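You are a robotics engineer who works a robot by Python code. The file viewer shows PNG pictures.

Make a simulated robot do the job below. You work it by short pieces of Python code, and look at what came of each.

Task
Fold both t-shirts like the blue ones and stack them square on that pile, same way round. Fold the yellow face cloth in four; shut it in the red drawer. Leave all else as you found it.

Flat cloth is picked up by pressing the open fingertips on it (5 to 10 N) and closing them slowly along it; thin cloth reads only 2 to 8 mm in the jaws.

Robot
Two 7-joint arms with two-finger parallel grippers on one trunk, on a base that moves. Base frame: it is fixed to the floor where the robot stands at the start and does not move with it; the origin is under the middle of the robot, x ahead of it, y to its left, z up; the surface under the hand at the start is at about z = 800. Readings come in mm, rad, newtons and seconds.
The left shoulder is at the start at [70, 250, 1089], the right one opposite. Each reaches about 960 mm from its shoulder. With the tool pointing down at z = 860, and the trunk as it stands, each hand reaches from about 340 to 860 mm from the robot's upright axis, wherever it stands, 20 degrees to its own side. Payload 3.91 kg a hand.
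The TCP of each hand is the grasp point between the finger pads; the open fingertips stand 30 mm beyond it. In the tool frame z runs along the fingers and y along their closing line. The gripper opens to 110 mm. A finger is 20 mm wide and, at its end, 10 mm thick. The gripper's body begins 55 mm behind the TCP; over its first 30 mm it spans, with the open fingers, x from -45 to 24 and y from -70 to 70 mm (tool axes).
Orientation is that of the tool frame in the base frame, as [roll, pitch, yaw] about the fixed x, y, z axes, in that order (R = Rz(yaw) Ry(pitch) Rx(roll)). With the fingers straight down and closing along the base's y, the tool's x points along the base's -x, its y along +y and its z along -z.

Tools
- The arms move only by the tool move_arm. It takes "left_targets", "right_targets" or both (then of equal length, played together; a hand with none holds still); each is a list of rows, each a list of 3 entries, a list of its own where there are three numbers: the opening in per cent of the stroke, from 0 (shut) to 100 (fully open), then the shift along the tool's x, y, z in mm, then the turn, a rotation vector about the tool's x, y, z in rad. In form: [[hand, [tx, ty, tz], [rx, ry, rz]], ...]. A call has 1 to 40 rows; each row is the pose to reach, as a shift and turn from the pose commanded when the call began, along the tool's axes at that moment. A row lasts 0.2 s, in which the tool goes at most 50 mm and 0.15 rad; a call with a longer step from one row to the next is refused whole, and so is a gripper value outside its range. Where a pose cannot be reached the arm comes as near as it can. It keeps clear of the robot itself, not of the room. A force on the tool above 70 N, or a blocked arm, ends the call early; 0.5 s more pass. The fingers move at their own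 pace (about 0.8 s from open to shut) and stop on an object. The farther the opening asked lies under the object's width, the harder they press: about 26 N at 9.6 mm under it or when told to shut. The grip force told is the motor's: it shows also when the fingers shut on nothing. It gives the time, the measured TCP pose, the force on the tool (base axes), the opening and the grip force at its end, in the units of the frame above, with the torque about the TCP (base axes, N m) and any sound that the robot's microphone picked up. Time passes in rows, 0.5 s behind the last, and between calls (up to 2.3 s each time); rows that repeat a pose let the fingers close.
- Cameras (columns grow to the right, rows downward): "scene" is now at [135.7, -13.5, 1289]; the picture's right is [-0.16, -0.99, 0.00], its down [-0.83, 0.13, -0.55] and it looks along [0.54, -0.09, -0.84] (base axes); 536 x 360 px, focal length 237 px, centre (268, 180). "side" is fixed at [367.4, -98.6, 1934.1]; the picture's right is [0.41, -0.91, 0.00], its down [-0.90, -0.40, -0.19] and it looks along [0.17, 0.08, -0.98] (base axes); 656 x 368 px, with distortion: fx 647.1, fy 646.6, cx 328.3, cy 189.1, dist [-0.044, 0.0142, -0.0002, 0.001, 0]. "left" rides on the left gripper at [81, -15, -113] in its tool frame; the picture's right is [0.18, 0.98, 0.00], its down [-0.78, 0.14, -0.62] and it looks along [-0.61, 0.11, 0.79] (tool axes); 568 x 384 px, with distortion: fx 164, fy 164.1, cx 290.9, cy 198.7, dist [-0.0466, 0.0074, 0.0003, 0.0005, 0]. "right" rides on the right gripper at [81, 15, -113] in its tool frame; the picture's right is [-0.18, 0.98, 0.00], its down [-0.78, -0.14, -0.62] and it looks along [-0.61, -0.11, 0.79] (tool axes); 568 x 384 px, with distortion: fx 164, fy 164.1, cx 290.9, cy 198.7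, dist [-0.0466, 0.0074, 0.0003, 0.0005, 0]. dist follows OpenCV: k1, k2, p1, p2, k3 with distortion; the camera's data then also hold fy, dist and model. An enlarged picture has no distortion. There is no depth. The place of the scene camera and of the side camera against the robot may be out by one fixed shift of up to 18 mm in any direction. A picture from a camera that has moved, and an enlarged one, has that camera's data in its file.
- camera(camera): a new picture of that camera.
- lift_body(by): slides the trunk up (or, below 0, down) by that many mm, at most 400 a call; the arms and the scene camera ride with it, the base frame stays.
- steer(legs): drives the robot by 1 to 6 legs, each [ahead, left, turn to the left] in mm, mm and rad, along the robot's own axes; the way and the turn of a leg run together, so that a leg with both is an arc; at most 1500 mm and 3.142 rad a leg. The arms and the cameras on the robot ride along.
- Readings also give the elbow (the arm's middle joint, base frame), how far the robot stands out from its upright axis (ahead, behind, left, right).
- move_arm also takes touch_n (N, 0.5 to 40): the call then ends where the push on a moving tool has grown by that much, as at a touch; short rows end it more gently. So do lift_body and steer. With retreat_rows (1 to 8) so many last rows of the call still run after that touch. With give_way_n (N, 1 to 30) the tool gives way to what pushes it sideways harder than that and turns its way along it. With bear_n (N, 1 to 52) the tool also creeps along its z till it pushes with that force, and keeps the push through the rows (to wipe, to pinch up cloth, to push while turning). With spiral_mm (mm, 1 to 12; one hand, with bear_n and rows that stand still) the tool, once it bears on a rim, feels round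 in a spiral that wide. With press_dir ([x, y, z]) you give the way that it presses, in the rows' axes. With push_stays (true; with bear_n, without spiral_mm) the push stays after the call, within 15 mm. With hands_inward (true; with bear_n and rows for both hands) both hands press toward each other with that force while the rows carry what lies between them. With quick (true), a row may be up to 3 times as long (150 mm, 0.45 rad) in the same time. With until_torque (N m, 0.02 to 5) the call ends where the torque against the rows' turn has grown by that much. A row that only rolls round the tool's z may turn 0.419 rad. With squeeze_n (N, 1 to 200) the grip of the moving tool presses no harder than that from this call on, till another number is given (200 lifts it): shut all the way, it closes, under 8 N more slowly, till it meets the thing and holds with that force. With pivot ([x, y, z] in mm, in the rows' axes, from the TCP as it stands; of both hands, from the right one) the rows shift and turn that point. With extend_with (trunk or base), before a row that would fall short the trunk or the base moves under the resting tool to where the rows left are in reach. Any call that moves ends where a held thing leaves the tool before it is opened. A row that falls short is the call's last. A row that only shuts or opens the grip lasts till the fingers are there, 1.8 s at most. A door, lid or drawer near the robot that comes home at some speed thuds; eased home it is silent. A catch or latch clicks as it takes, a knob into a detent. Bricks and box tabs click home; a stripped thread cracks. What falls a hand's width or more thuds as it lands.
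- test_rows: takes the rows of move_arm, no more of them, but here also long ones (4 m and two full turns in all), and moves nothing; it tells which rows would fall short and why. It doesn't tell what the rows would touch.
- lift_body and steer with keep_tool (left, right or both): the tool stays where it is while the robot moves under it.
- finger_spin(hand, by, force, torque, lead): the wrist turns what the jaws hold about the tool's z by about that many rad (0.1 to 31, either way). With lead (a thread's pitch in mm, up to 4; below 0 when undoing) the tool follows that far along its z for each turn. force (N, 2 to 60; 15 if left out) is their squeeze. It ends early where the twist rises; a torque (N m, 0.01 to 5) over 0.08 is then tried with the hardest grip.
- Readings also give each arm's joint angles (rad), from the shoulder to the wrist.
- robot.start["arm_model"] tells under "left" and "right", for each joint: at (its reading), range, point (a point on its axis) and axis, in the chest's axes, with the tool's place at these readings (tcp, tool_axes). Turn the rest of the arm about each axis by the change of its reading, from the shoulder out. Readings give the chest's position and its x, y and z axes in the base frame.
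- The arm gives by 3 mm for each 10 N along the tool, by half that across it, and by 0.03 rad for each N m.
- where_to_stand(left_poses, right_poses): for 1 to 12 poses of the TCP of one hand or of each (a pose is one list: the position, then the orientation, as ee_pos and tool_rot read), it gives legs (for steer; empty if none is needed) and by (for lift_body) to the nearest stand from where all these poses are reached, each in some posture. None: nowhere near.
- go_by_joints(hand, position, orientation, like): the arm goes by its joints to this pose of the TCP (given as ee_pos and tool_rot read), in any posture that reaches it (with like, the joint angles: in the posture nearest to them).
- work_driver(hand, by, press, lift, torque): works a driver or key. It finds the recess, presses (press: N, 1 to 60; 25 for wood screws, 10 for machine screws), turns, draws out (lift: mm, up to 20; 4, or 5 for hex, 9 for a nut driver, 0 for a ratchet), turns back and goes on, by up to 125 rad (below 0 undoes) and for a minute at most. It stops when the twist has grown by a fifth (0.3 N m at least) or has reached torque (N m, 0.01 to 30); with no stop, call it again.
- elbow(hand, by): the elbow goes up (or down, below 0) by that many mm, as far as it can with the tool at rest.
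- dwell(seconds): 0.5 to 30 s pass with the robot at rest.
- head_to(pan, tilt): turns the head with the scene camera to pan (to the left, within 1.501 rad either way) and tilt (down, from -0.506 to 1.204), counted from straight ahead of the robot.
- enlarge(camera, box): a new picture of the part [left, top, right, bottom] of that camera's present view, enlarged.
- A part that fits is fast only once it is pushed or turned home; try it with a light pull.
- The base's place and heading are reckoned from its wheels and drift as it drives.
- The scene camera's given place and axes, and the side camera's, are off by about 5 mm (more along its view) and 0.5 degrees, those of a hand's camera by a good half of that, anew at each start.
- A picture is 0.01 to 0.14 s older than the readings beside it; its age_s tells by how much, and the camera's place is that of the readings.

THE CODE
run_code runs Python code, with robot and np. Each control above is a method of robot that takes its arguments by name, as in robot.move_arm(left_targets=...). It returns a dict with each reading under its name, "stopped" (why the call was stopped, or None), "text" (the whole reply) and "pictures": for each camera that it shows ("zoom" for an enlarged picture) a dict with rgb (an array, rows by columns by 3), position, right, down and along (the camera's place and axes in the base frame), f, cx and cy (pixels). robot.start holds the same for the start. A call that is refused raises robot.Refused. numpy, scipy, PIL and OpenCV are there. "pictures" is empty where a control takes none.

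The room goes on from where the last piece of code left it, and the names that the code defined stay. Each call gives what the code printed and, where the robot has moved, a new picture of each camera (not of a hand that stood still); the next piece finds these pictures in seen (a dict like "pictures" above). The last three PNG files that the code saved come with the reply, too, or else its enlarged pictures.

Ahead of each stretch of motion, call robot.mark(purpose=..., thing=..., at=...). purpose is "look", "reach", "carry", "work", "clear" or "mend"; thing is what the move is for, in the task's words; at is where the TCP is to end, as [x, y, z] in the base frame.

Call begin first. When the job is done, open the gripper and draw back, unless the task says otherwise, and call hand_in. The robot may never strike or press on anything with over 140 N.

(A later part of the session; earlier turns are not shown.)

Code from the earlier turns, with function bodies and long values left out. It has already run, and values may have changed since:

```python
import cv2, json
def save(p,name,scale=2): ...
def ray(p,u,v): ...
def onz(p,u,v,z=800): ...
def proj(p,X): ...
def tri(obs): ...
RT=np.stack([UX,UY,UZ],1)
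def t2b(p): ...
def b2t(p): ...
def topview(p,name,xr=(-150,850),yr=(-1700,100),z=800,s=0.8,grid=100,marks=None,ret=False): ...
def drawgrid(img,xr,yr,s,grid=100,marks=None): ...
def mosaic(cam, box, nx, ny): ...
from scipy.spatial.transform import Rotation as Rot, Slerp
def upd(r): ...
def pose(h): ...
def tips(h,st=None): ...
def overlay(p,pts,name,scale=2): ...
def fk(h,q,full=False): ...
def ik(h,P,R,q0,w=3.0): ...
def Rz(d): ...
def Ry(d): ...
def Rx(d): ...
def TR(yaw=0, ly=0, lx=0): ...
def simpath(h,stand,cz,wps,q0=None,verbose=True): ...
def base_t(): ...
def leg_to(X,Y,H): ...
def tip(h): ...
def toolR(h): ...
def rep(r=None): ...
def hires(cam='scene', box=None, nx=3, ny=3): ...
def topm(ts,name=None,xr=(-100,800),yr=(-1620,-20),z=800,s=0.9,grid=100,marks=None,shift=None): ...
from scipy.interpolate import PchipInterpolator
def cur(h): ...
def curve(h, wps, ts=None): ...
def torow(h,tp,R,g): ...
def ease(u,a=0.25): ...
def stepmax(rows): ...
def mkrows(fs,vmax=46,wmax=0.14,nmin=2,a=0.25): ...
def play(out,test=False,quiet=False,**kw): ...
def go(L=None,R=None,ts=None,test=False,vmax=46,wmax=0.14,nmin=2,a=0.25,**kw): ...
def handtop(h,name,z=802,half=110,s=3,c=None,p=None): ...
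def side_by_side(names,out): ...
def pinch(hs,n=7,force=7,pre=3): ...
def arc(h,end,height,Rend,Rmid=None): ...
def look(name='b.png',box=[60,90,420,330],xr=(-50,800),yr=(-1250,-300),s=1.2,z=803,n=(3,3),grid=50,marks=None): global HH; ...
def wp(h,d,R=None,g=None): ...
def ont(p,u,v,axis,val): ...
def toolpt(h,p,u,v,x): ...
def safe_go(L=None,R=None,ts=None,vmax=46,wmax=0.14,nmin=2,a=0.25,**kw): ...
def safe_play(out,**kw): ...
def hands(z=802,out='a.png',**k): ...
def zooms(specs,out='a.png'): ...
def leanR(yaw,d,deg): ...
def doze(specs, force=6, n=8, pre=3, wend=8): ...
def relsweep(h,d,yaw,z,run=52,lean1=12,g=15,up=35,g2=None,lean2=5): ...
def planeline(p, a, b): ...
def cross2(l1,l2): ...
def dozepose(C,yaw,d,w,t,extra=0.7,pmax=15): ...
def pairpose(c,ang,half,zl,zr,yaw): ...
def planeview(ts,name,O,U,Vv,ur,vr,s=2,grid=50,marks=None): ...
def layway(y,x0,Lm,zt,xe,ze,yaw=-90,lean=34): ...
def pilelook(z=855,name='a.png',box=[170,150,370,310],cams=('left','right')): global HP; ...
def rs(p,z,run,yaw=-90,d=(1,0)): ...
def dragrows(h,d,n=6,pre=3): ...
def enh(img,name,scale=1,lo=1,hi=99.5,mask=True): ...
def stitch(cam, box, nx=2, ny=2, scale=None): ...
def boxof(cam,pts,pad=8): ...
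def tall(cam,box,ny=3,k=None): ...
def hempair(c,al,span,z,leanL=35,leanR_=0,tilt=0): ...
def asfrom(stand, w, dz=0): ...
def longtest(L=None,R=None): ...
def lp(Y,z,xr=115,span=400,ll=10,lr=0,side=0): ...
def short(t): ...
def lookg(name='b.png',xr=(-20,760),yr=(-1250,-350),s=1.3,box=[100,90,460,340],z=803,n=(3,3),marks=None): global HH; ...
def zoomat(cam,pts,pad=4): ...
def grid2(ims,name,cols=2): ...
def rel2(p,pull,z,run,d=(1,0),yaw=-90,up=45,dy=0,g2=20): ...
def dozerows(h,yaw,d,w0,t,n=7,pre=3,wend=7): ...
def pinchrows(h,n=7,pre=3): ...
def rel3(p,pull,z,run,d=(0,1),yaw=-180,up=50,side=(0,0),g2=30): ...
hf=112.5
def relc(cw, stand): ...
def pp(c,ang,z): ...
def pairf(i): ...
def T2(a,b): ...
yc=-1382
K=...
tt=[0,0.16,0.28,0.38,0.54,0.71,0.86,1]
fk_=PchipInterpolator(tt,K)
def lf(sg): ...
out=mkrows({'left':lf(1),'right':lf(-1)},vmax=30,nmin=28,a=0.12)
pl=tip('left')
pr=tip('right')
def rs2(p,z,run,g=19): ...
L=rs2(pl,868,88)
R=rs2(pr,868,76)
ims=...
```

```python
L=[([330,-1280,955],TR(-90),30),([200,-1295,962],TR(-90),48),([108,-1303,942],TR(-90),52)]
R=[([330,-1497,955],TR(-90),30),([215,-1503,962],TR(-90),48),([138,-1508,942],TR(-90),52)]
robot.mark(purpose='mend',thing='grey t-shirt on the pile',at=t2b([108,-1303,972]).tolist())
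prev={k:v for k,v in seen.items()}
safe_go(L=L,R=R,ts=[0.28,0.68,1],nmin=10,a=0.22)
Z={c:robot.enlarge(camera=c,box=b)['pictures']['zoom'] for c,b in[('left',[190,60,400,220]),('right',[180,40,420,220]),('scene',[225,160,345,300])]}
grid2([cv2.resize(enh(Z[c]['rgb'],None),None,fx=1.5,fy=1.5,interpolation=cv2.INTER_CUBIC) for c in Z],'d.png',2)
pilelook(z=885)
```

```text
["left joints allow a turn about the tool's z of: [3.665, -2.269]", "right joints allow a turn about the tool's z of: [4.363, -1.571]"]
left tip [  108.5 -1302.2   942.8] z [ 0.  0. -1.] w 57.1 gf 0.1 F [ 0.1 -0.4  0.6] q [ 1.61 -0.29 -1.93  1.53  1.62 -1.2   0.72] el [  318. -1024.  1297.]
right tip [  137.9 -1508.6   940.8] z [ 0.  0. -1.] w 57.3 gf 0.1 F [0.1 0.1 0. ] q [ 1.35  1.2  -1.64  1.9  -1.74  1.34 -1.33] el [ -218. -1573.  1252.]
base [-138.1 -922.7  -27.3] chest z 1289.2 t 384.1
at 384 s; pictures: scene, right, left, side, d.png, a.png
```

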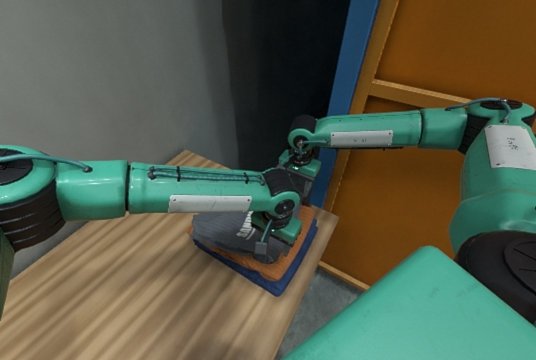

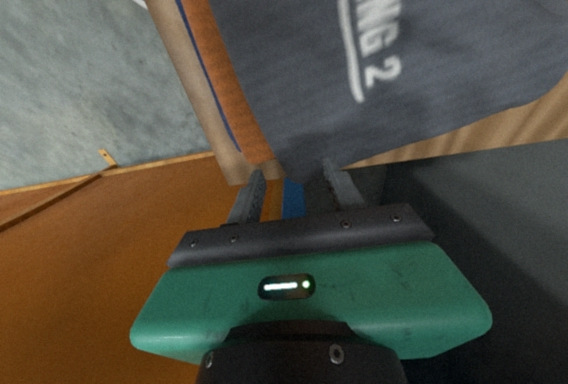

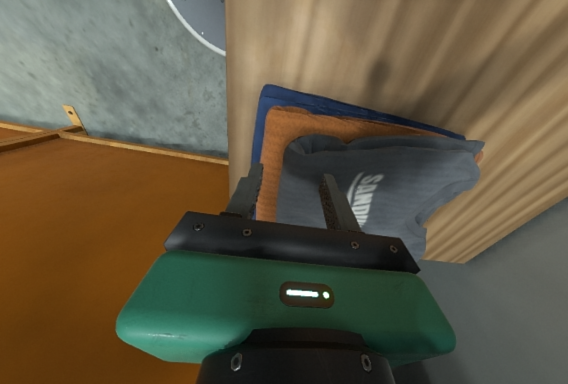

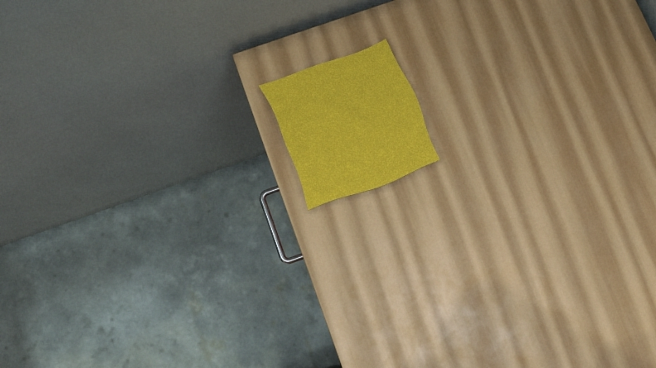

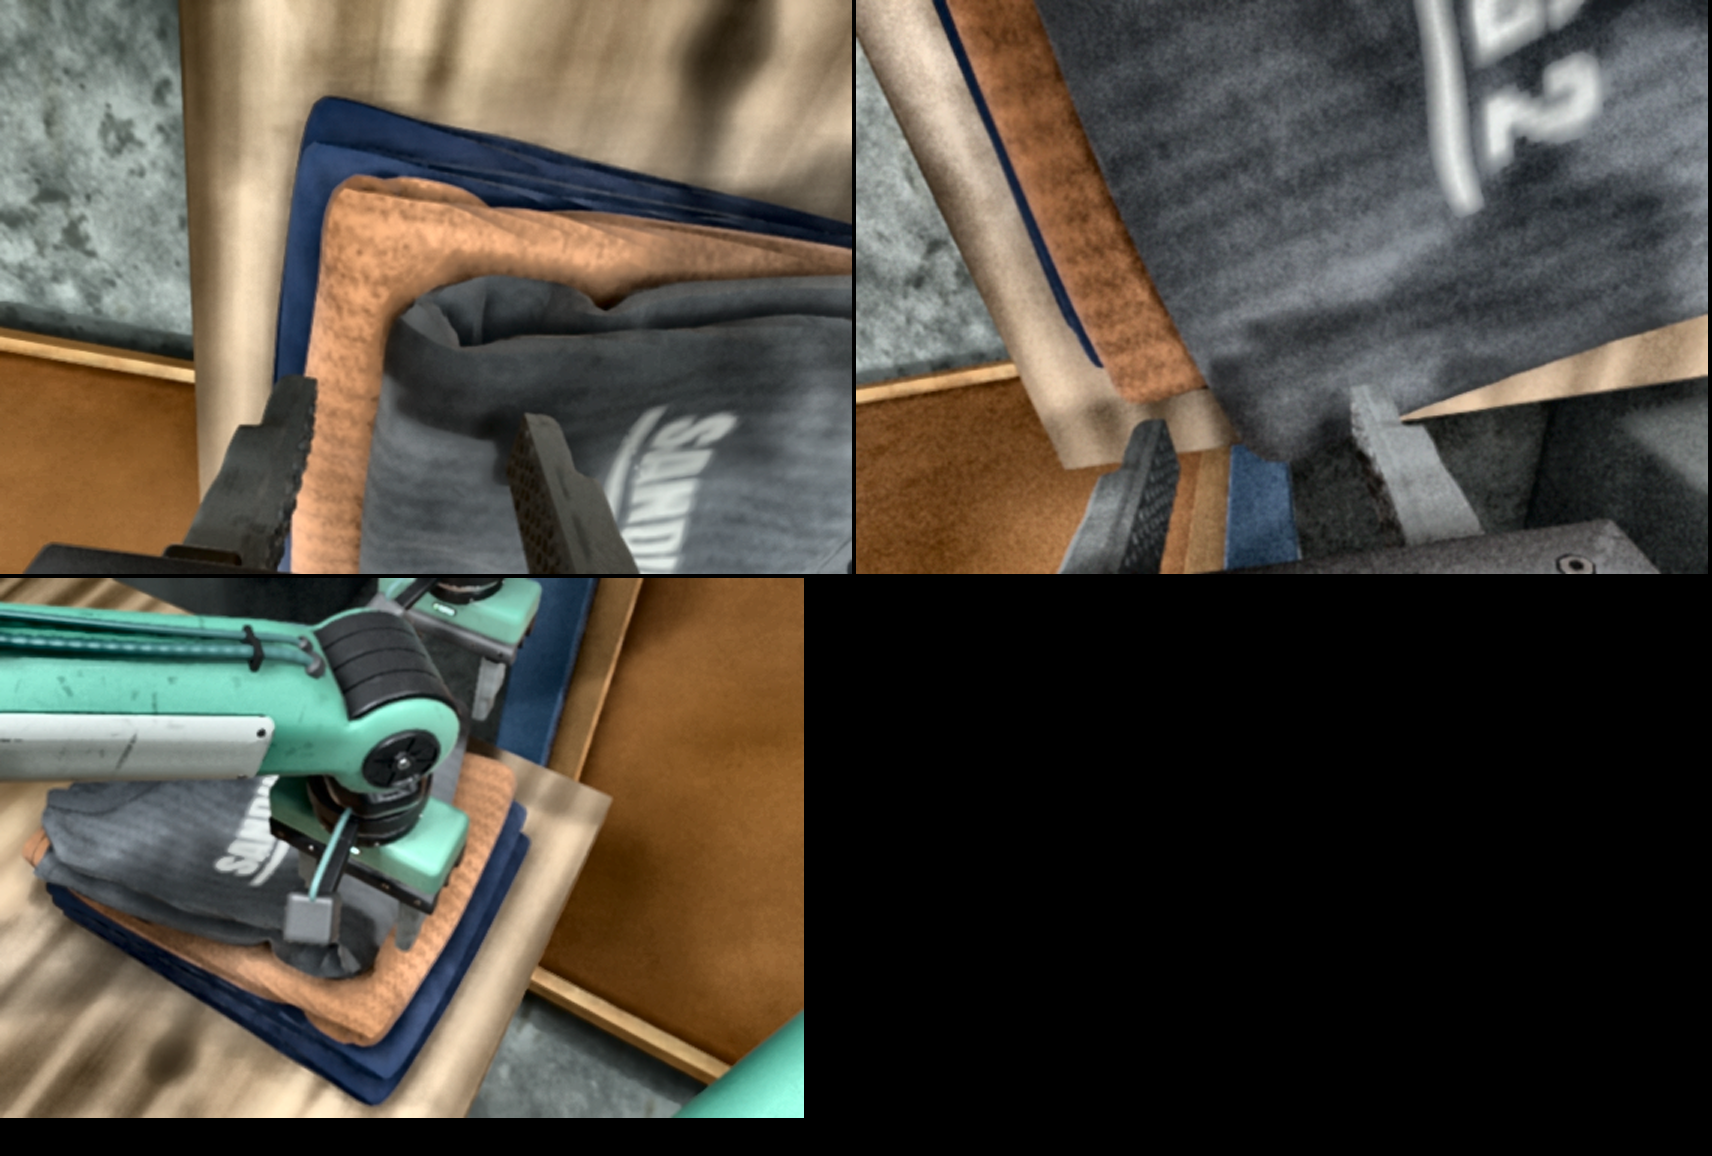

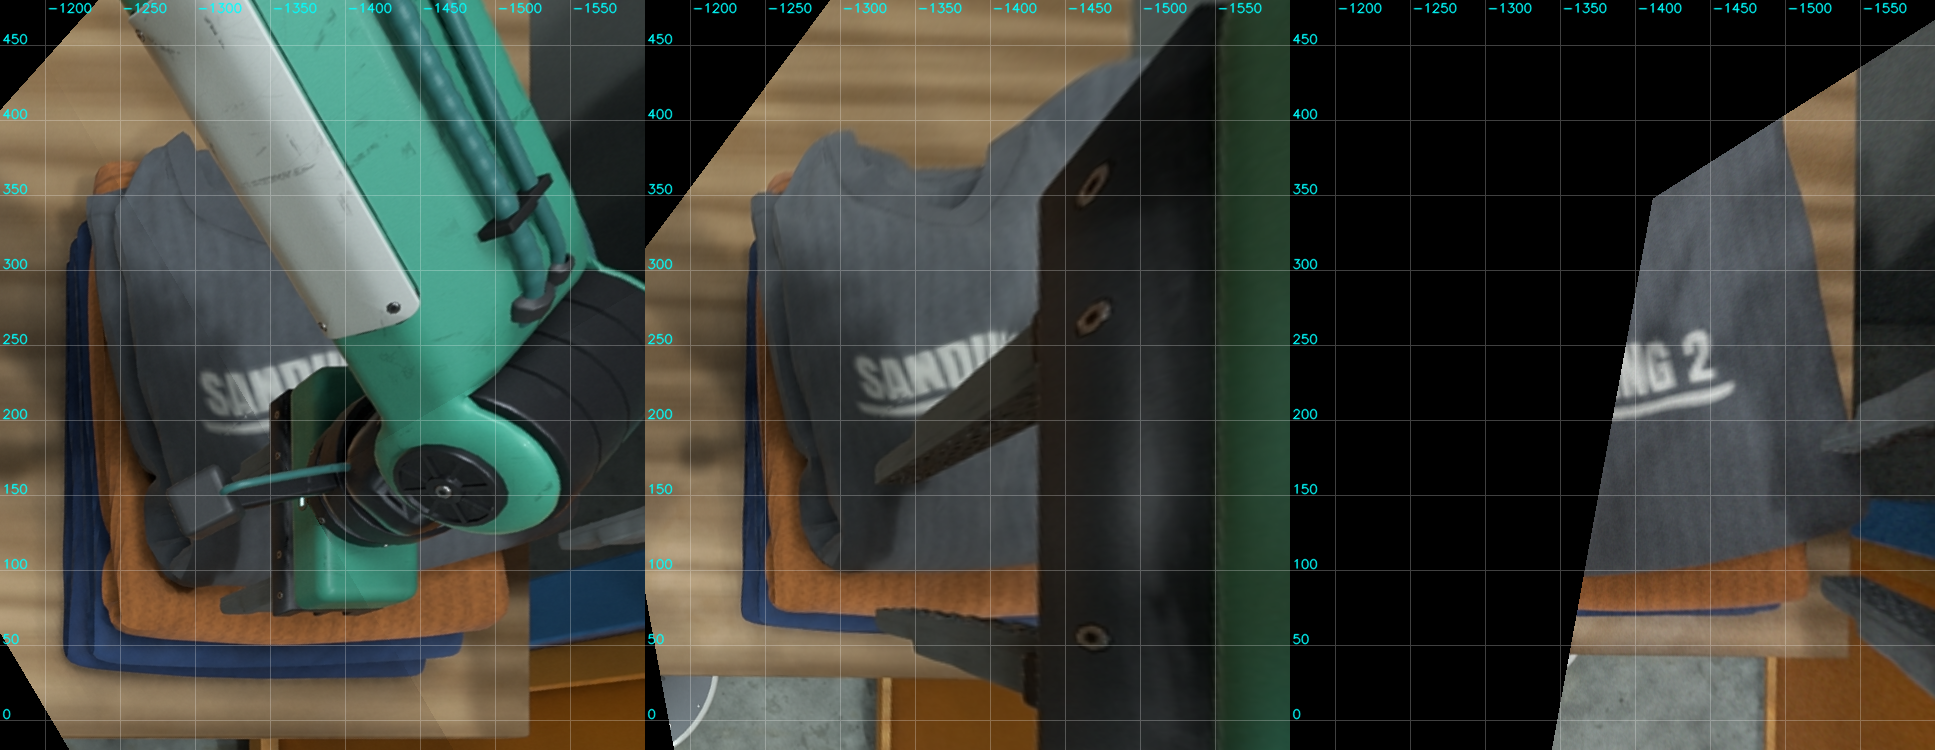

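```python
def onX(p,u,v,X):
    o,d=ray(p,u,v); o=b2t(o); d=d@RT; return (o+d*(X-o[0])/d[0]).round(1)
print('grey L loop',[onX(prev['left'],23,134,X) for X in(103,110,120)])
print('grey L bottom',[onX(prev['left'],56,125,X) for X in(110,120)])
print('orange L loop',[onX(prev['left'],18,95,X) for X in(72,78)])
print('blue top',[onX(prev['left'],44,85,X) for X in(58,62)])
print('grey R loop',[onX(prev['right'],144,212,X) for X in(128,135,145)])
print('grey R loop2',[onX(prev['right'],115,180,X) for X in(120,130,140)])
print('grey mid',[onX(prev['right'],60,110,X) for X in(105,115,125)])
for a,b in[((156,157),(359,101)),((166,135),(374,85))]:
    X,e=tri([(prev['right'],*a),(seen['right'],*b)]); print(b2t(X).round(1),np.round(e,1))
X,e=tri([(prev['left'],124,160),(seen['left'],363,173)]); print(b2t(X).round(1),np.round(e,1))
save(prev['right'],'c.png',2)
```

```text
grey L loop [array([  103. , -1289.3,   906.2]), array([  110. , -1287. ,   909.8]), array([  120. , -1283.8,   914.9])]
grey L bottom [array([  110. , -1283.9,   879.9]), array([  120. , -1280.7,   886. ])]
orange L loop [array([   72. , -1259.9,   870.5]), array([   78. , -1258.6,   873.9])]
blue top [array([   58. , -1252.5,   833.8]), array([   62. , -1251.8,   836.4])]
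grey R loop [array([  128. , -1552.1,   886.9]), array([  135. , -1549. ,   890.9]), array([  145. , -1544.4,   896.6])]
grey R loop2 [array([  120. , -1489.9,   880.5]), array([  130. , -1487.5,   886.3]), array([  140. , -1485.1,   892.1])]
grey mid [array([  105. , -1391.9,   861.1]), array([  115. , -1392.6,   867.2]), array([  125. , -1393.4,   873.3])]
[  222.  -1466.    882.1] [1.1 1.1]
[  241.9 -1450.3   868.4] [3.7 3.7]
[  203.9 -1305.9   896.6] [1.1 1.1]
at 384 s; pictures: c.png
```

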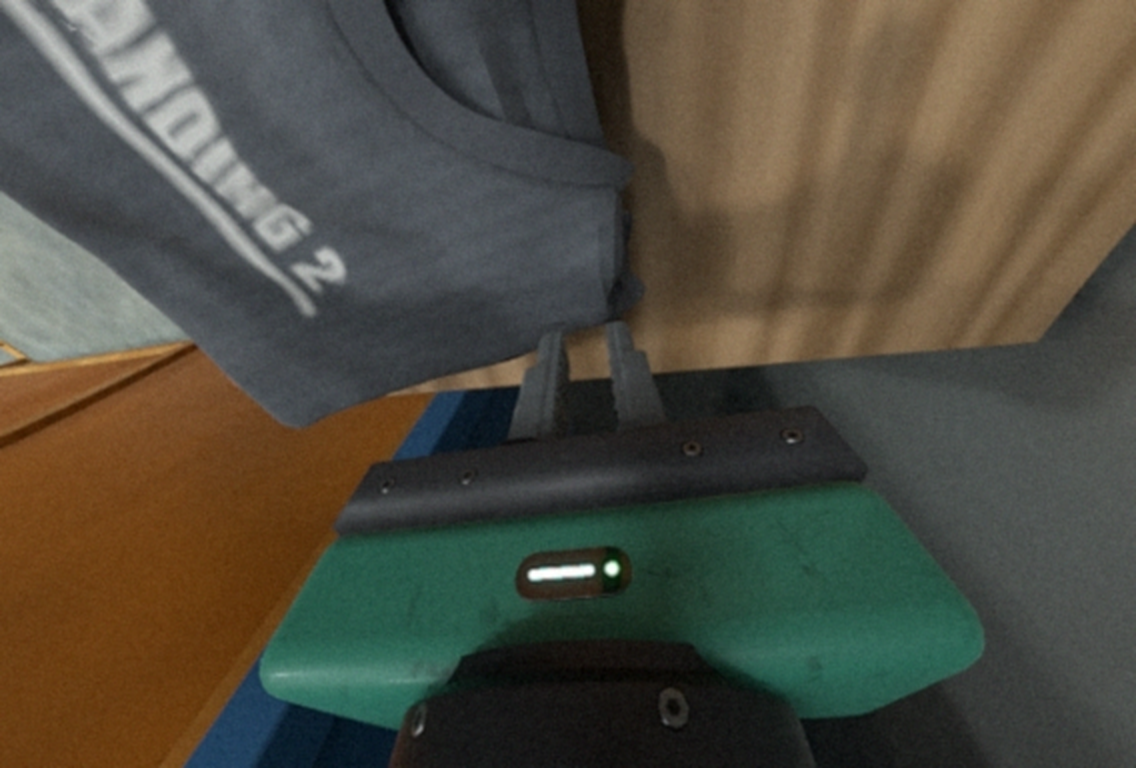

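```python
b0=base_t()
for ph in (45,55,65):
    Lw=[([90,-1310,925],TR(-90,-ph*0.6),45),([122,-1310,893],TR(-90,-ph),40),([92,-1283,895],TR(-90,-ph),0),([55,-1283,925],TR(-90,-ph),40)]
    Rw=[([110,-1508,915],TR(-90,-ph*0.6),45),([140,-1508,878],TR(-90,-ph),40),([88,-1483,885],TR(-90,-ph),0),([50,-1483,915],TR(-90,-ph),40)]
    print(ph,longtest(Lw,Rw))
    simpath('left',b0,1289,[(w[0],w[1]) for w in Lw]); simpath('right',b0,1289,[(w[0],w[1]) for w in Rw])
print(robot.start['arm_model']['right']['range'])
```

```text
45 left hand would fall short: row 1, 2, 3, 4 (row 1: the arm would meet the robot's body; short by 7.0 mm and 0.087 rad; no clear posture reaches the last pose from here; it does with the base -71.0 mm ahead and -71.0 to the left; it does with the tool turned by [0.384, 0.367, 0.0] rad about the base axes; with extend_with the robot looks for a place from which the rows are in reach)
left [   90 -1310   925] err 5.2 [ 0.95 -0.38 -1.59  1.47  0.59 -1.99  0.6 ] elbow [  223. -1016.  1080.]
left [  122 -1310   893] err 15.6 [ 0.92 -0.38 -1.75  1.39  0.34 -1.99  0.59] elbow [  216. -1012.  1069.]
left [   92 -1283   895] err 23.2 [ 1.01 -0.38 -1.85  1.51  0.53 -1.99  0.77] elbow [  232. -1019.  1093.]
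left [   55 -1283   925] err 46.4 [ 1.04 -0.38 -1.82  1.61  0.57 -1.99  0.8 ] elbow [  236. -1022.  1101.]
right [  110 -1508   915] err 0.0 [ 1.21  1.46 -1.71  2.07 -1.99  0.7  -1.3 ] elbow [ -324. -1553.  1265.]
right [  140 -1508   878] err 0.0 [ 0.89  1.42 -1.58  1.98 -2.56  0.27 -0.87] elbow [ -320. -1552.  1240.]
right [   88 -1483   885] err 0.5 [ 0.59  1.54 -1.36  2.11 -2.84  0.25 -0.62] elbow [ -357. -1540.  1265.]
right [   50 -1483   915] err 0.0 [ 0.8   1.67 -1.59  2.19 -2.84  0.2  -0.62] elbow [ -390. -1523.  1304.]
55 left hand would fall short: row 1, 2, 3, 4 (row 1: the arm would meet the robot's body; short by 13.0 mm and 0.175 rad; no clear posture reaches the last pose from here; it does with the base -141.0 mm ahead and -141.0 to the left; with extend_with the robot looks for a place from which the rows are in reach)
left [   90 -1310   925] err 14.8 [ 0.98 -0.38 -1.66  1.49  0.57 -1.99  0.64] elbow [  228. -1018.  1087.]
left [  122 -1310   893] err 18.4 [ 0.46 -0.38 -1.47  1.35 -0.54 -1.99  0.11] elbow [ 106. -955.  966.]
left [   92 -1283   895] err 15.1 [ 0.29 -0.38 -1.43  1.42 -0.77 -1.99  0.01] elbow [  54. -928.  942.]
left [   55 -1283   925] err 34.0 [ 0.22 -0.38 -1.46  1.52 -0.86 -1.99 -0.06] elbow [  32. -917.  935.]
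right [  110 -1508   915] err 0.0 [ 1.19  1.5  -1.74  2.08 -2.07  0.55 -1.26] elbow [ -337. -1548.  1269.]
right [  140 -1508   878] err 0.0 [-0.04  1.35 -0.63  1.95 -2.76  0.14 -0.84] elbow [ -360. -1526.  1191.]
right [   88 -1483   885] err 0.0 [-0.66  1.33 -0.06  2.07 -2.84  0.14 -0.83] elbow [ -410. -1500.  1201.]
right [   50 -1483   915] err 0.1 [-1.13  1.27  0.43  2.16 -2.33  0.12 -1.35] elbow [ -451. -1475.  1226.]
65 left hand would fall short: row 1, 2, 3, 4 (row 1: the arm would meet the robot's body; short by 18.0 mm and 0.262 rad; no clear posture reaches the last pose from here; it does with the base -141.0 mm ahead and -141.0 to the left; with extend_with the robot looks for a place from which the rows are in reach)
left [   90 -1310   925] err 25.2 [ 1.   -0.38 -1.71  1.5   0.52 -1.99  0.66] elbow [  230. -1019.  1091.]
left [  122 -1310   893] err 22.2 [ 0.44 -0.38 -1.53  1.3  -0.7  -1.99  0.11] elbow [  99. -952.  962.]
left [   92 -1283   895] err 16.5 [ 0.29 -0.38 -1.49  1.35 -0.9  -1.99  0.03] elbow [  53. -928.  941.]
left [   55 -1283   925] err 33.5 [ 0.22 -0.38 -1.51  1.44 -1.   -1.99 -0.05] elbow [  30. -916.  935.]
right [  110 -1508   915] err 0.0 [ 1.16  1.53 -1.77  2.08 -2.19  0.41 -1.18] elbow [ -347. -1544.  1271.]
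right [  140 -1508   878] err 0.0 [ 0.93  1.41 -1.83  1.9  -1.46 -0.39 -2.04] elbow [ -315. -1553.  1236.]
right [   88 -1483   885] err 0.0 [ 0.89  1.51 -1.87  2.01 -1.5  -0.46 -2.07] elbow [ -348. -1543.  1257.]
right [   50 -1483   915] err 0.0 [ 0.88  1.64 -1.87  2.1  -1.63 -0.45 -1.97] elbow [ -386. -1526.  1290.]
[[-1.15192, 2.96706], [-0.40143, 2.56563], [-2.56563, 2.56563], [0.03491, 2.51327], [-2.86234, 2.86234], [-2.00713, 2.00713], [-3.00197, 3.00197]]
at 384 s; pictures: scene, side
```

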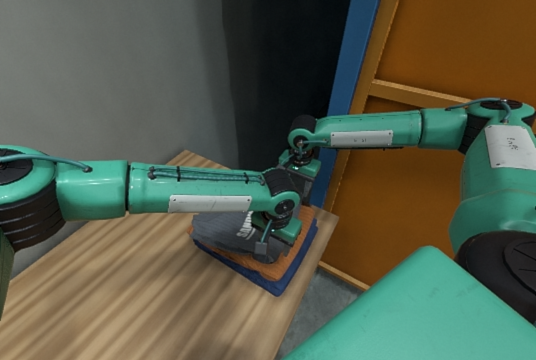

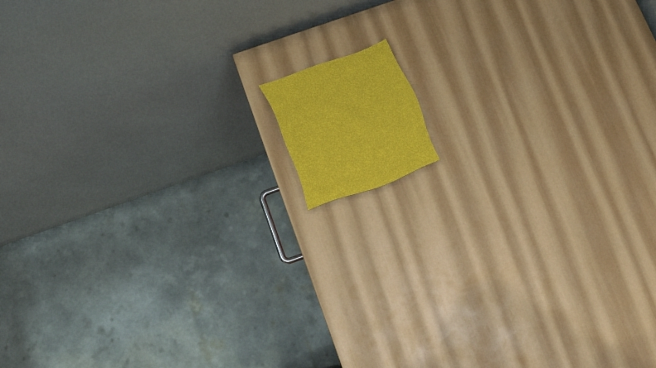

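```python
def Rfold(dy,ph): return Rz(dy)@TR(-90,-ph)
Rg=Rfold(9,48); cg=np.array([136,-1498,873.5]); zt=Rg[:,2]
R=[(cg-40*zt+[8,0,14],Rfold(6,34),42),(cg-24*zt,Rg,39),(cg,Rg,39)]
L=[([150,-1230,1000],TR(-85),40),([260,-1050,1020],TR(-72),35),([320,-930,1010],TR(-60),33)]
ts=[0.45,0.72,1]
robot.mark(purpose='mend',thing='grey t-shirt on the pile',at=t2b(cg-30*zt).tolist())
safe_go(L=L,R=R,ts=ts,nmin=14,a=0.25)
Z={c:robot.enlarge(camera=c,box=b)['pictures']['zoom'] for c,b in[('right',[180,60,400,220]),('scene',[265,175,335,245])]}
grid2([cv2.resize(enh(Z[c]['rgb'],None),None,fx=1.5,fy=1.5,interpolation=cv2.INTER_CUBIC) for c in Z],'d.png',2)
```

```text
["left joints allow a turn about the tool's z of: [3.84, -2.094]", "right joints allow a turn about the tool's z of: [4.712, -2.269]"]
left tip [ 320.4 -931.8 1007.9] z [-0.01 -0.   -1.  ] w 37.2 gf 0.0 F [-0.1 -0.4  0.5] q [ 1.88  0.86 -2.12  2.32  1.51 -1.2   0.84] el [ 412. -596. 1363.]
right tip [  136.  -1498.    874.2] z [ 0.73  0.12 -0.67] w 44.3 gf 0.0 F [-0.9  0.8  1.7] q [ 0.98  1.44 -1.71  1.95 -1.93  0.1  -1.6 ] el [ -321. -1550.  1247.]
base [-138.1 -922.7  -27.3] chest z 1288.7 t 390.8
at 391 s; pictures: scene, right, left, side, d.png
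```

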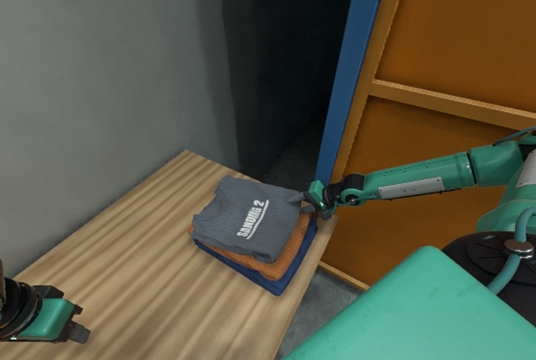

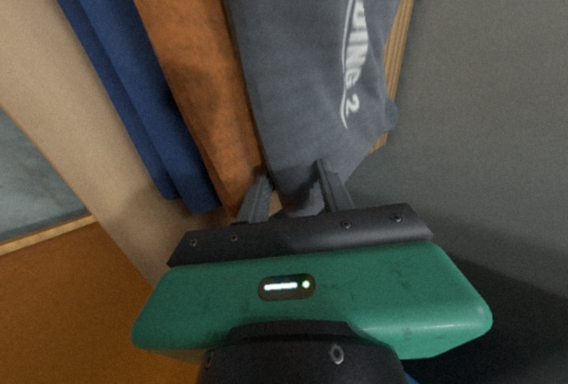

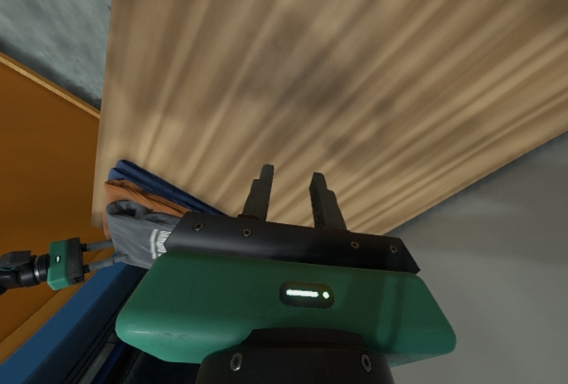

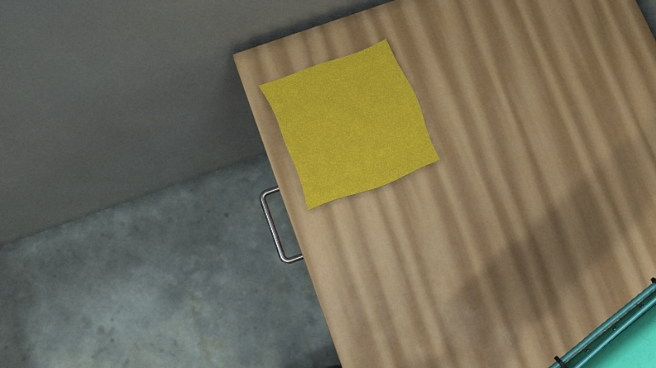

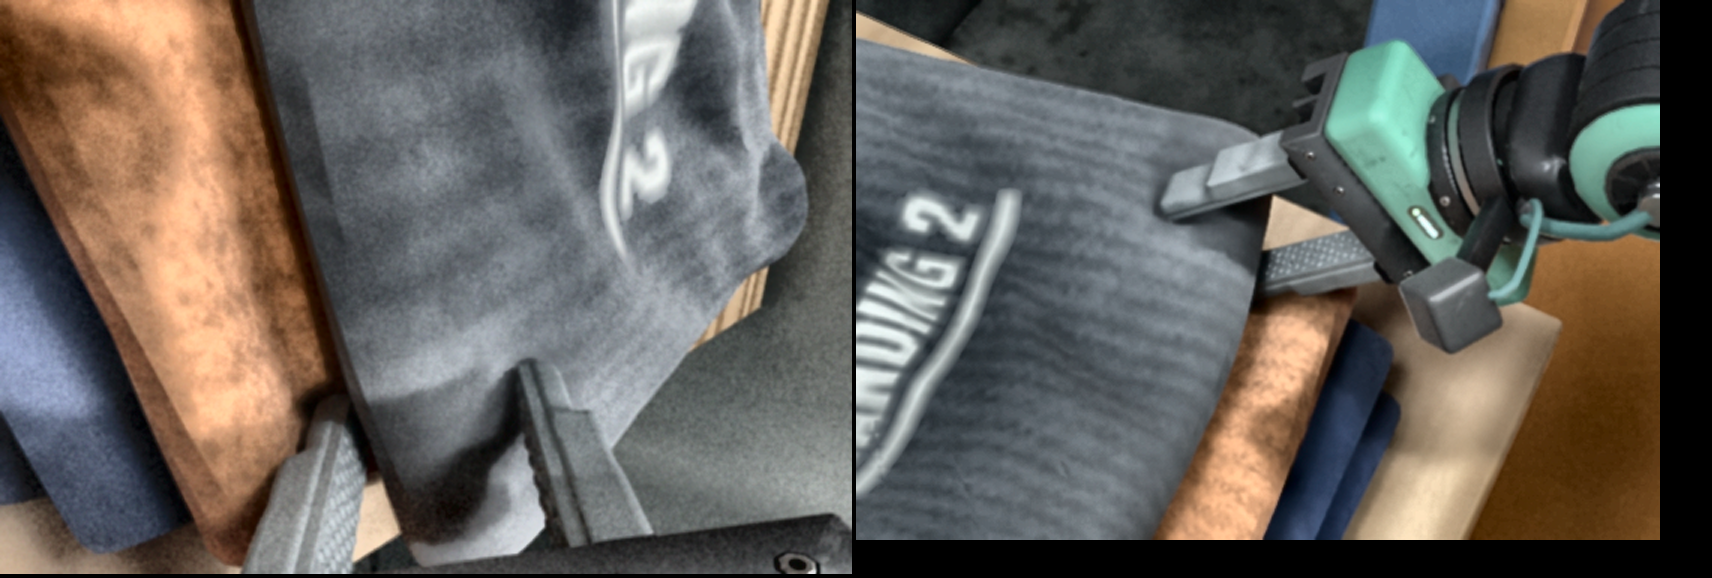

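```python
p0=tip('right'); R0=toolR('right')
rows=[torow('right',p0+np.array([0.3,0,0.4])*(i+1),R0,39*(1-(i+1)/5)) for i in range(5)]; rows+=[rows[-1]]
play({'right':rows})
Z={c:robot.enlarge(camera=c,box=b)['pictures']['zoom'] for c,b in[('right',[180,60,400,220]),('scene',[265,175,335,245])]}
grid2([cv2.resize(enh(Z[c]['rgb'],None),None,fx=1.5,fy=1.5,interpolation=cv2.INTER_CUBIC) for c in Z],'d.png',2)
```

```text
["right joints allow a turn about the tool's z of: [4.712, -2.269]"]
left tip [ 320.4 -931.5 1008.3] z [-0.01 -0.   -1.  ] w 37.2 gf 0.1 F [ 0.  -0.4  0.5] q [ 1.88  0.86 -2.12  2.33  1.51 -1.2   0.84] el [ 413. -595. 1363.]
right tip [  138.1 -1498.1   875.1] z [ 0.74  0.12 -0.66] w 8.8 gf 19.8 F [0.1 0.6 0.6] q [ 0.98  1.44 -1.71  1.95 -1.93  0.1  -1.61] el [ -321. -1551.  1246.]
base [-138.1 -922.7  -27.3] chest z 1288.7 t 393.6
at 394 s; pictures: scene, right, side, d.png
```

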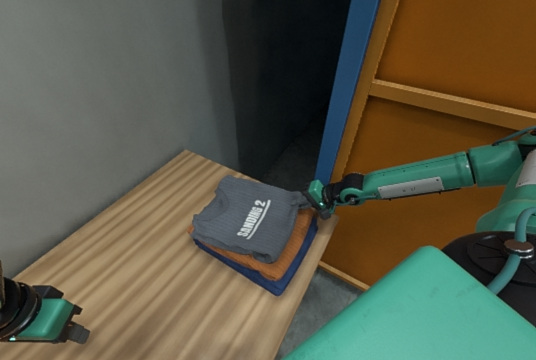

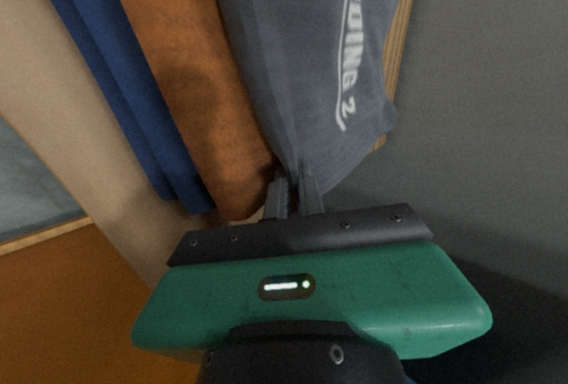

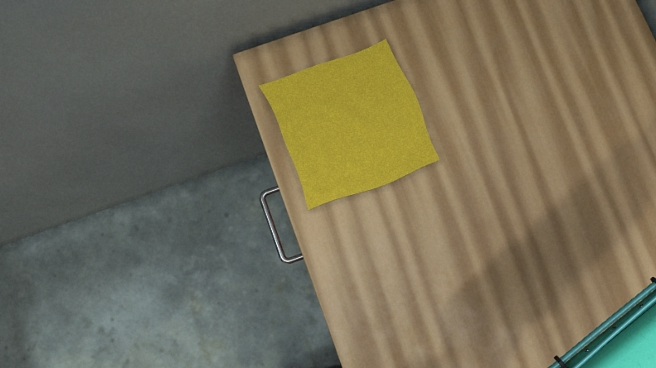

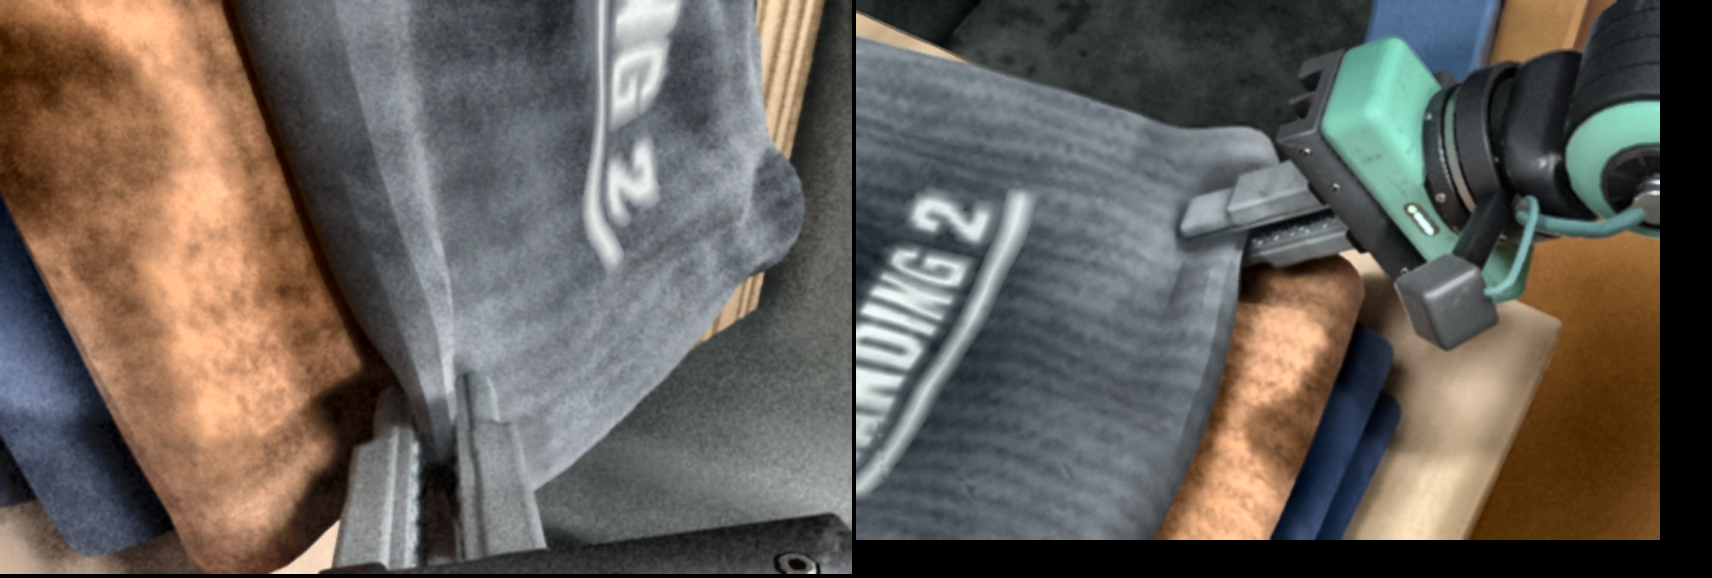

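```python
safe_go(R=[([130,-1493,884],Rfold(7,48),0),([92,-1470,887],Rfold(0,48),0)],ts=[0.3,1],nmin=8)
HP=hires('scene',[170,150,370,310],2,2)
k=dict(xr=(-20,480),yr=(-1600,-1170),z=872,s=1.7,grid=50)
a=drawgrid(topm(HP,None,**k),k['xr'],k['yr'],k['s'],50)
b=cv2.resize(np.asarray(robot.enlarge(camera='scene',box=[180,160,345,305])['pictures']['zoom']['rgb']).astype(np.uint8),None,fx=1.8,fy=1.8,interpolation=cv2.INTER_CUBIC)
grid2([a,b],'d.png',2)
```

```text
["right joints allow a turn about the tool's z of: [5.585, -2.269]"]
left tip [ 320.6 -931.5 1008.1] z [-0.01 -0.   -1.  ] w 37.2 gf 0.0 F [-0.1 -0.2  0.6] q [ 1.88  0.86 -2.13  2.32  1.51 -1.2   0.84] el [ 413. -595. 1363.]
right tip [   92.9 -1470.1   887. ] z [ 0.74 -0.   -0.67] w 8.8 gf 19.2 F [1.1 0.7 0.2] q [-0.45  1.47 -0.3   2.14 -2.88  0.26 -0.68] el [ -377. -1524.  1239.]
base [-138.1 -922.7  -27.3] chest z 1289.6 t 396.2
at 397 s; pictures: scene, right, side, d.png
```

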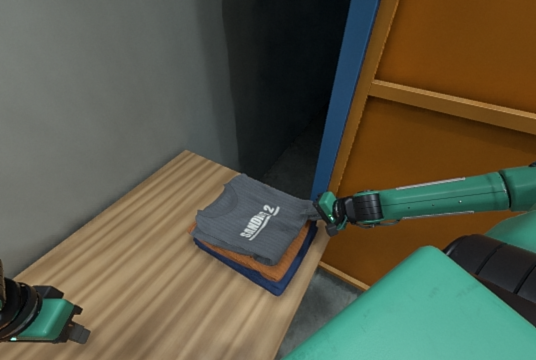

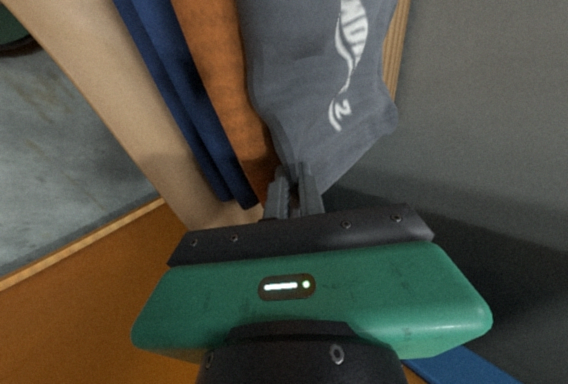

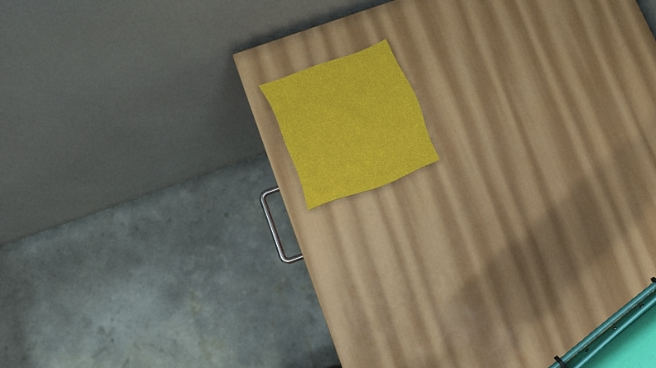

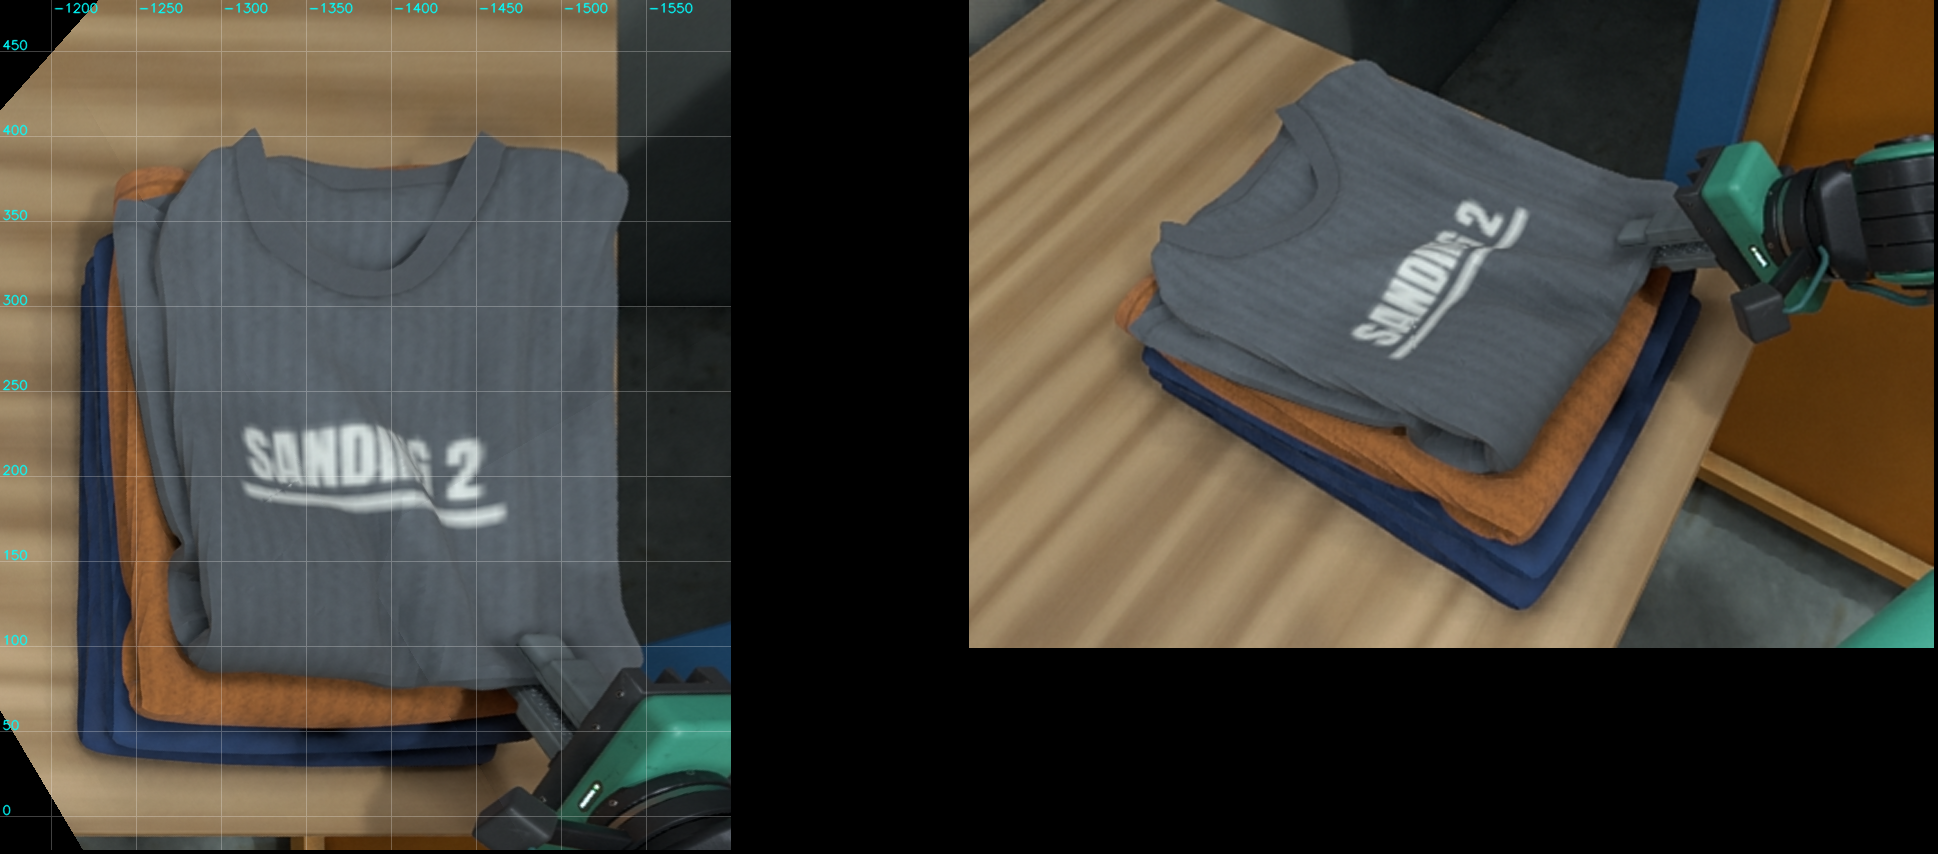

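```python
p0=tip('right'); R0=toolR('right'); zt=R0[:,2]
for dy,ph in[(0,45),(-15,45),(-25,42),(0,35)]:
    Rg=Rfold(dy,ph); z2=Rg[:,2]; cg=np.array([120,-1314,892.])
    W=[(p0+[0,0,1],R0,32),(p0-30*zt+[0,0,6],R0,34),([75,-1390,935],Rg,40),(cg-30*z2,Rg,42),(cg,Rg,42),(cg+[-30,26,6],Rg,0),(cg+[-30,26,6]-40*z2,Rg,35)]
    print(dy,ph,longtest(None,W))
for yaw,d,ph in[(-90,(-1,0),25),(-110,(-0.94,0.34),30),(-120,(-0.87,0.5),35),(-130,(-0.77,0.64),40),(-135,(-0.7,0.7),45)]:
    Rg=leanR(yaw,d,ph); z2=Rg[:,2]; cg=np.array([120,-1305,892.])
    W=[(cg-50*z2,Rg,42),(cg,Rg,42),(cg+[-30,26,6],Rg,0),(cg+[-30,26,6]-40*z2,Rg,35)]
    print('L',yaw,ph,longtest(W,None)[:200])
```

```text
0 45 right hand would fall short: row 7 (row 7: joint 4, 5 at its end (1 is at the shoulder); short by 30.0 mm and 0.0 rad; the last pose is in reach with the trunk moved by 50.0 mm; with extend_with the robot looks for a place from which the rows are in reach)
-15 45 right hand would fall short: row 4, 5, 6, 7 (row 4: joint 4, 5 at its end (1 is at the shoulder); short by 44.0 mm and 0.0 rad; the last pose is in reach with the trunk moved by 50.0 mm; with extend_with the robot looks for a place from which the rows are in reach)
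-25 42 right hand would fall short: row 3, 4, 5, 6, 7 (row 3: joint 4, 5 at its end (1 is at the shoulder); short by 4.0 mm and 0.017 rad; the last pose is in reach with the trunk moved by 50.0 mm; with extend_with the robot looks for a place from which the rows are in reach)
0 35 right hand would fall short: row 4, 5, 6, 7 (row 4: joint 1, 5 at its end (1 is at the shoulder); short by 56.0 mm and 0.0 rad; the last pose is in reach with the trunk moved by 50.0 mm; with extend_with the robot looks for a place from which the rows are in reach)
L -90 25 left hand would fall short: row 4 (row 4: the arm would meet the robot's body; short by 8.0 mm and 0.0 rad; the last pose is in reach with the trunk moved by -50.0 mm; with extend_with the robot looks
L -110 30 every row is in reach
L -120 35 every row is in reach
L -130 40 every row is in reach
L -135 45 left hand would fall short: row 4 (row 4: the arm would meet the robot's body; short by 4.0 mm and 0.0 rad; the last pose is in reach with the trunk moved by 50.0 mm; with extend_with the robot looks
at 397 s; pictures: scene, side
```

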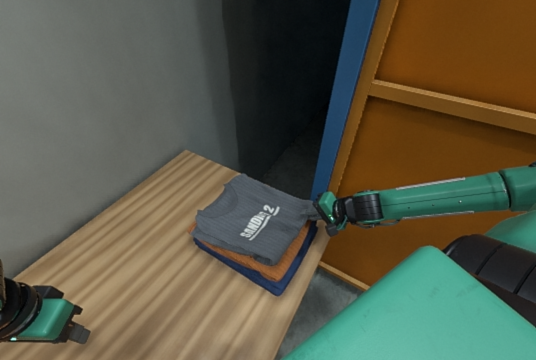

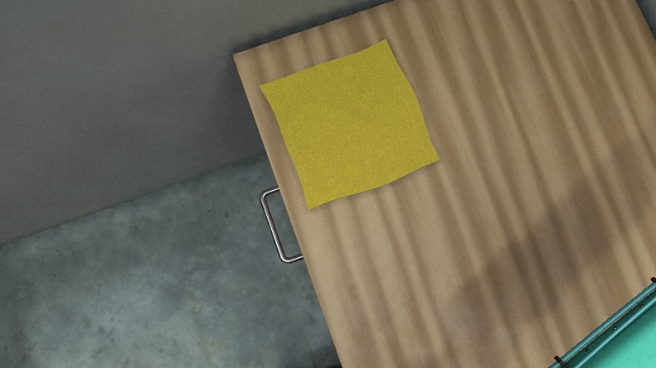

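```python
def Rside(ph,be):
    Rr=TR(-90,-ph); e=np.array([np.cos(np.radians(ph)),0,np.sin(np.radians(ph))])
    Q=Rot.from_rotvec(-e*np.radians(be)).as_matrix()@Rr
    return Q
for ph,be in[(42,25),(42,35),(42,45),(36,30),(36,40),(48,45)]:
    Rg=Rside(ph,be); z2=Rg[:,2]; cg=np.array([121,-1310,890.])
    W=[([220,-1120,1010],Rside(ph*0.3,be*0.6),42),(cg-50*z2,Rg,42),(cg,Rg,42),(cg+[-28,26,6],Rg,0),(cg+[-28,26,6]-40*z2,Rg,35)]
    print('L',ph,be,z2.round(2),Rg[:,1].round(2),longtest(W,None)[:160])
```

```text
L 42 25 [ 0.61 -0.42 -0.67] [0.74 0.   0.67] every row is in reach
L 42 35 [ 0.55 -0.57 -0.61] [0.74 0.   0.67] every row is in reach
L 42 45 [ 0.47 -0.71 -0.53] [0.74 0.   0.67] every row is in reach
L 36 30 [ 0.51 -0.5  -0.7 ] [0.81 0.   0.59] every row is in reach
L 36 40 [ 0.45 -0.64 -0.62] [0.81 0.   0.59] every row is in reach
L 48 45 [ 0.53 -0.71 -0.47] [0.67 0.   0.74] every row is in reach
at 397 s; pictures: scene, side
```

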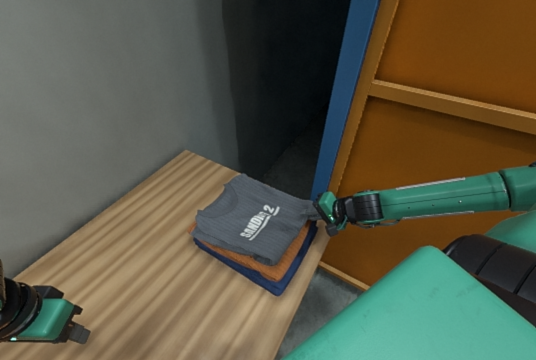

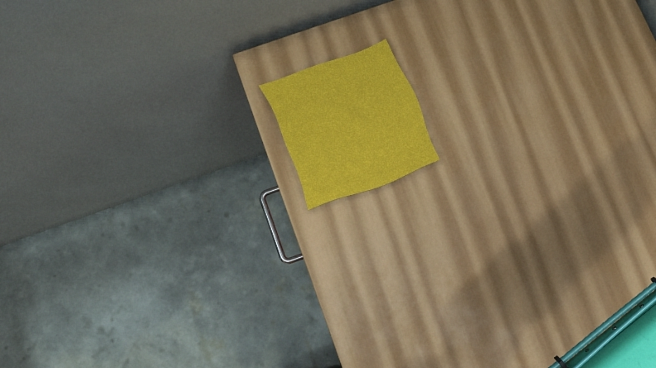

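```python
Rg=Rside(44,30); z2=Rg[:,2]; cg=np.array([121,-1312,890.])
L=[([215,-1130,1010],Rside(14,16),42),(cg-62*z2+[6,0,8],Rside(42,30),44),(cg-26*z2,Rg,44),(cg,Rg,44)]
robot.mark(purpose='mend',thing='grey t-shirt on the pile',at=t2b(cg-30*z2).tolist())
safe_go(L=L,ts=[0.36,0.7,0.85,1],nmin=16,a=0.25)
Z={c:robot.enlarge(camera=c,box=b)['pictures']['zoom'] for c,b in[('left',[190,70,400,220]),('right',[150,0,400,200]),('scene',[230,210,320,300])]}
grid2([cv2.resize(enh(Z[c]['rgb'],None),None,fx=1.4,fy=1.4,interpolation=cv2.INTER_CUBIC) for c in Z],'d.png',2)
```

```text
["left joints allow a turn about the tool's z of: [4.014, -2.443]"]
left tip [  123.8 -1313.5   890. ] z [ 0.6  -0.49 -0.62] w 47.2 gf 0.0 F [-0.2 -0.6  0.6] q [ 1.14 -0.28 -2.01  1.7   0.28 -1.69  0.88] el [  288. -1003.  1124.]
right tip [   92.4 -1470.2   887.2] z [ 0.74 -0.   -0.67] w 8.8 gf 20.0 F [1.3 0.4 0.3] q [-0.45  1.47 -0.3   2.15 -2.88  0.27 -0.68] el [ -376. -1525.  1239.]
base [-138.1 -922.7  -27.3] chest z 1289.5 t 401.4
at 402 s; pictures: scene, left, side, d.png
```

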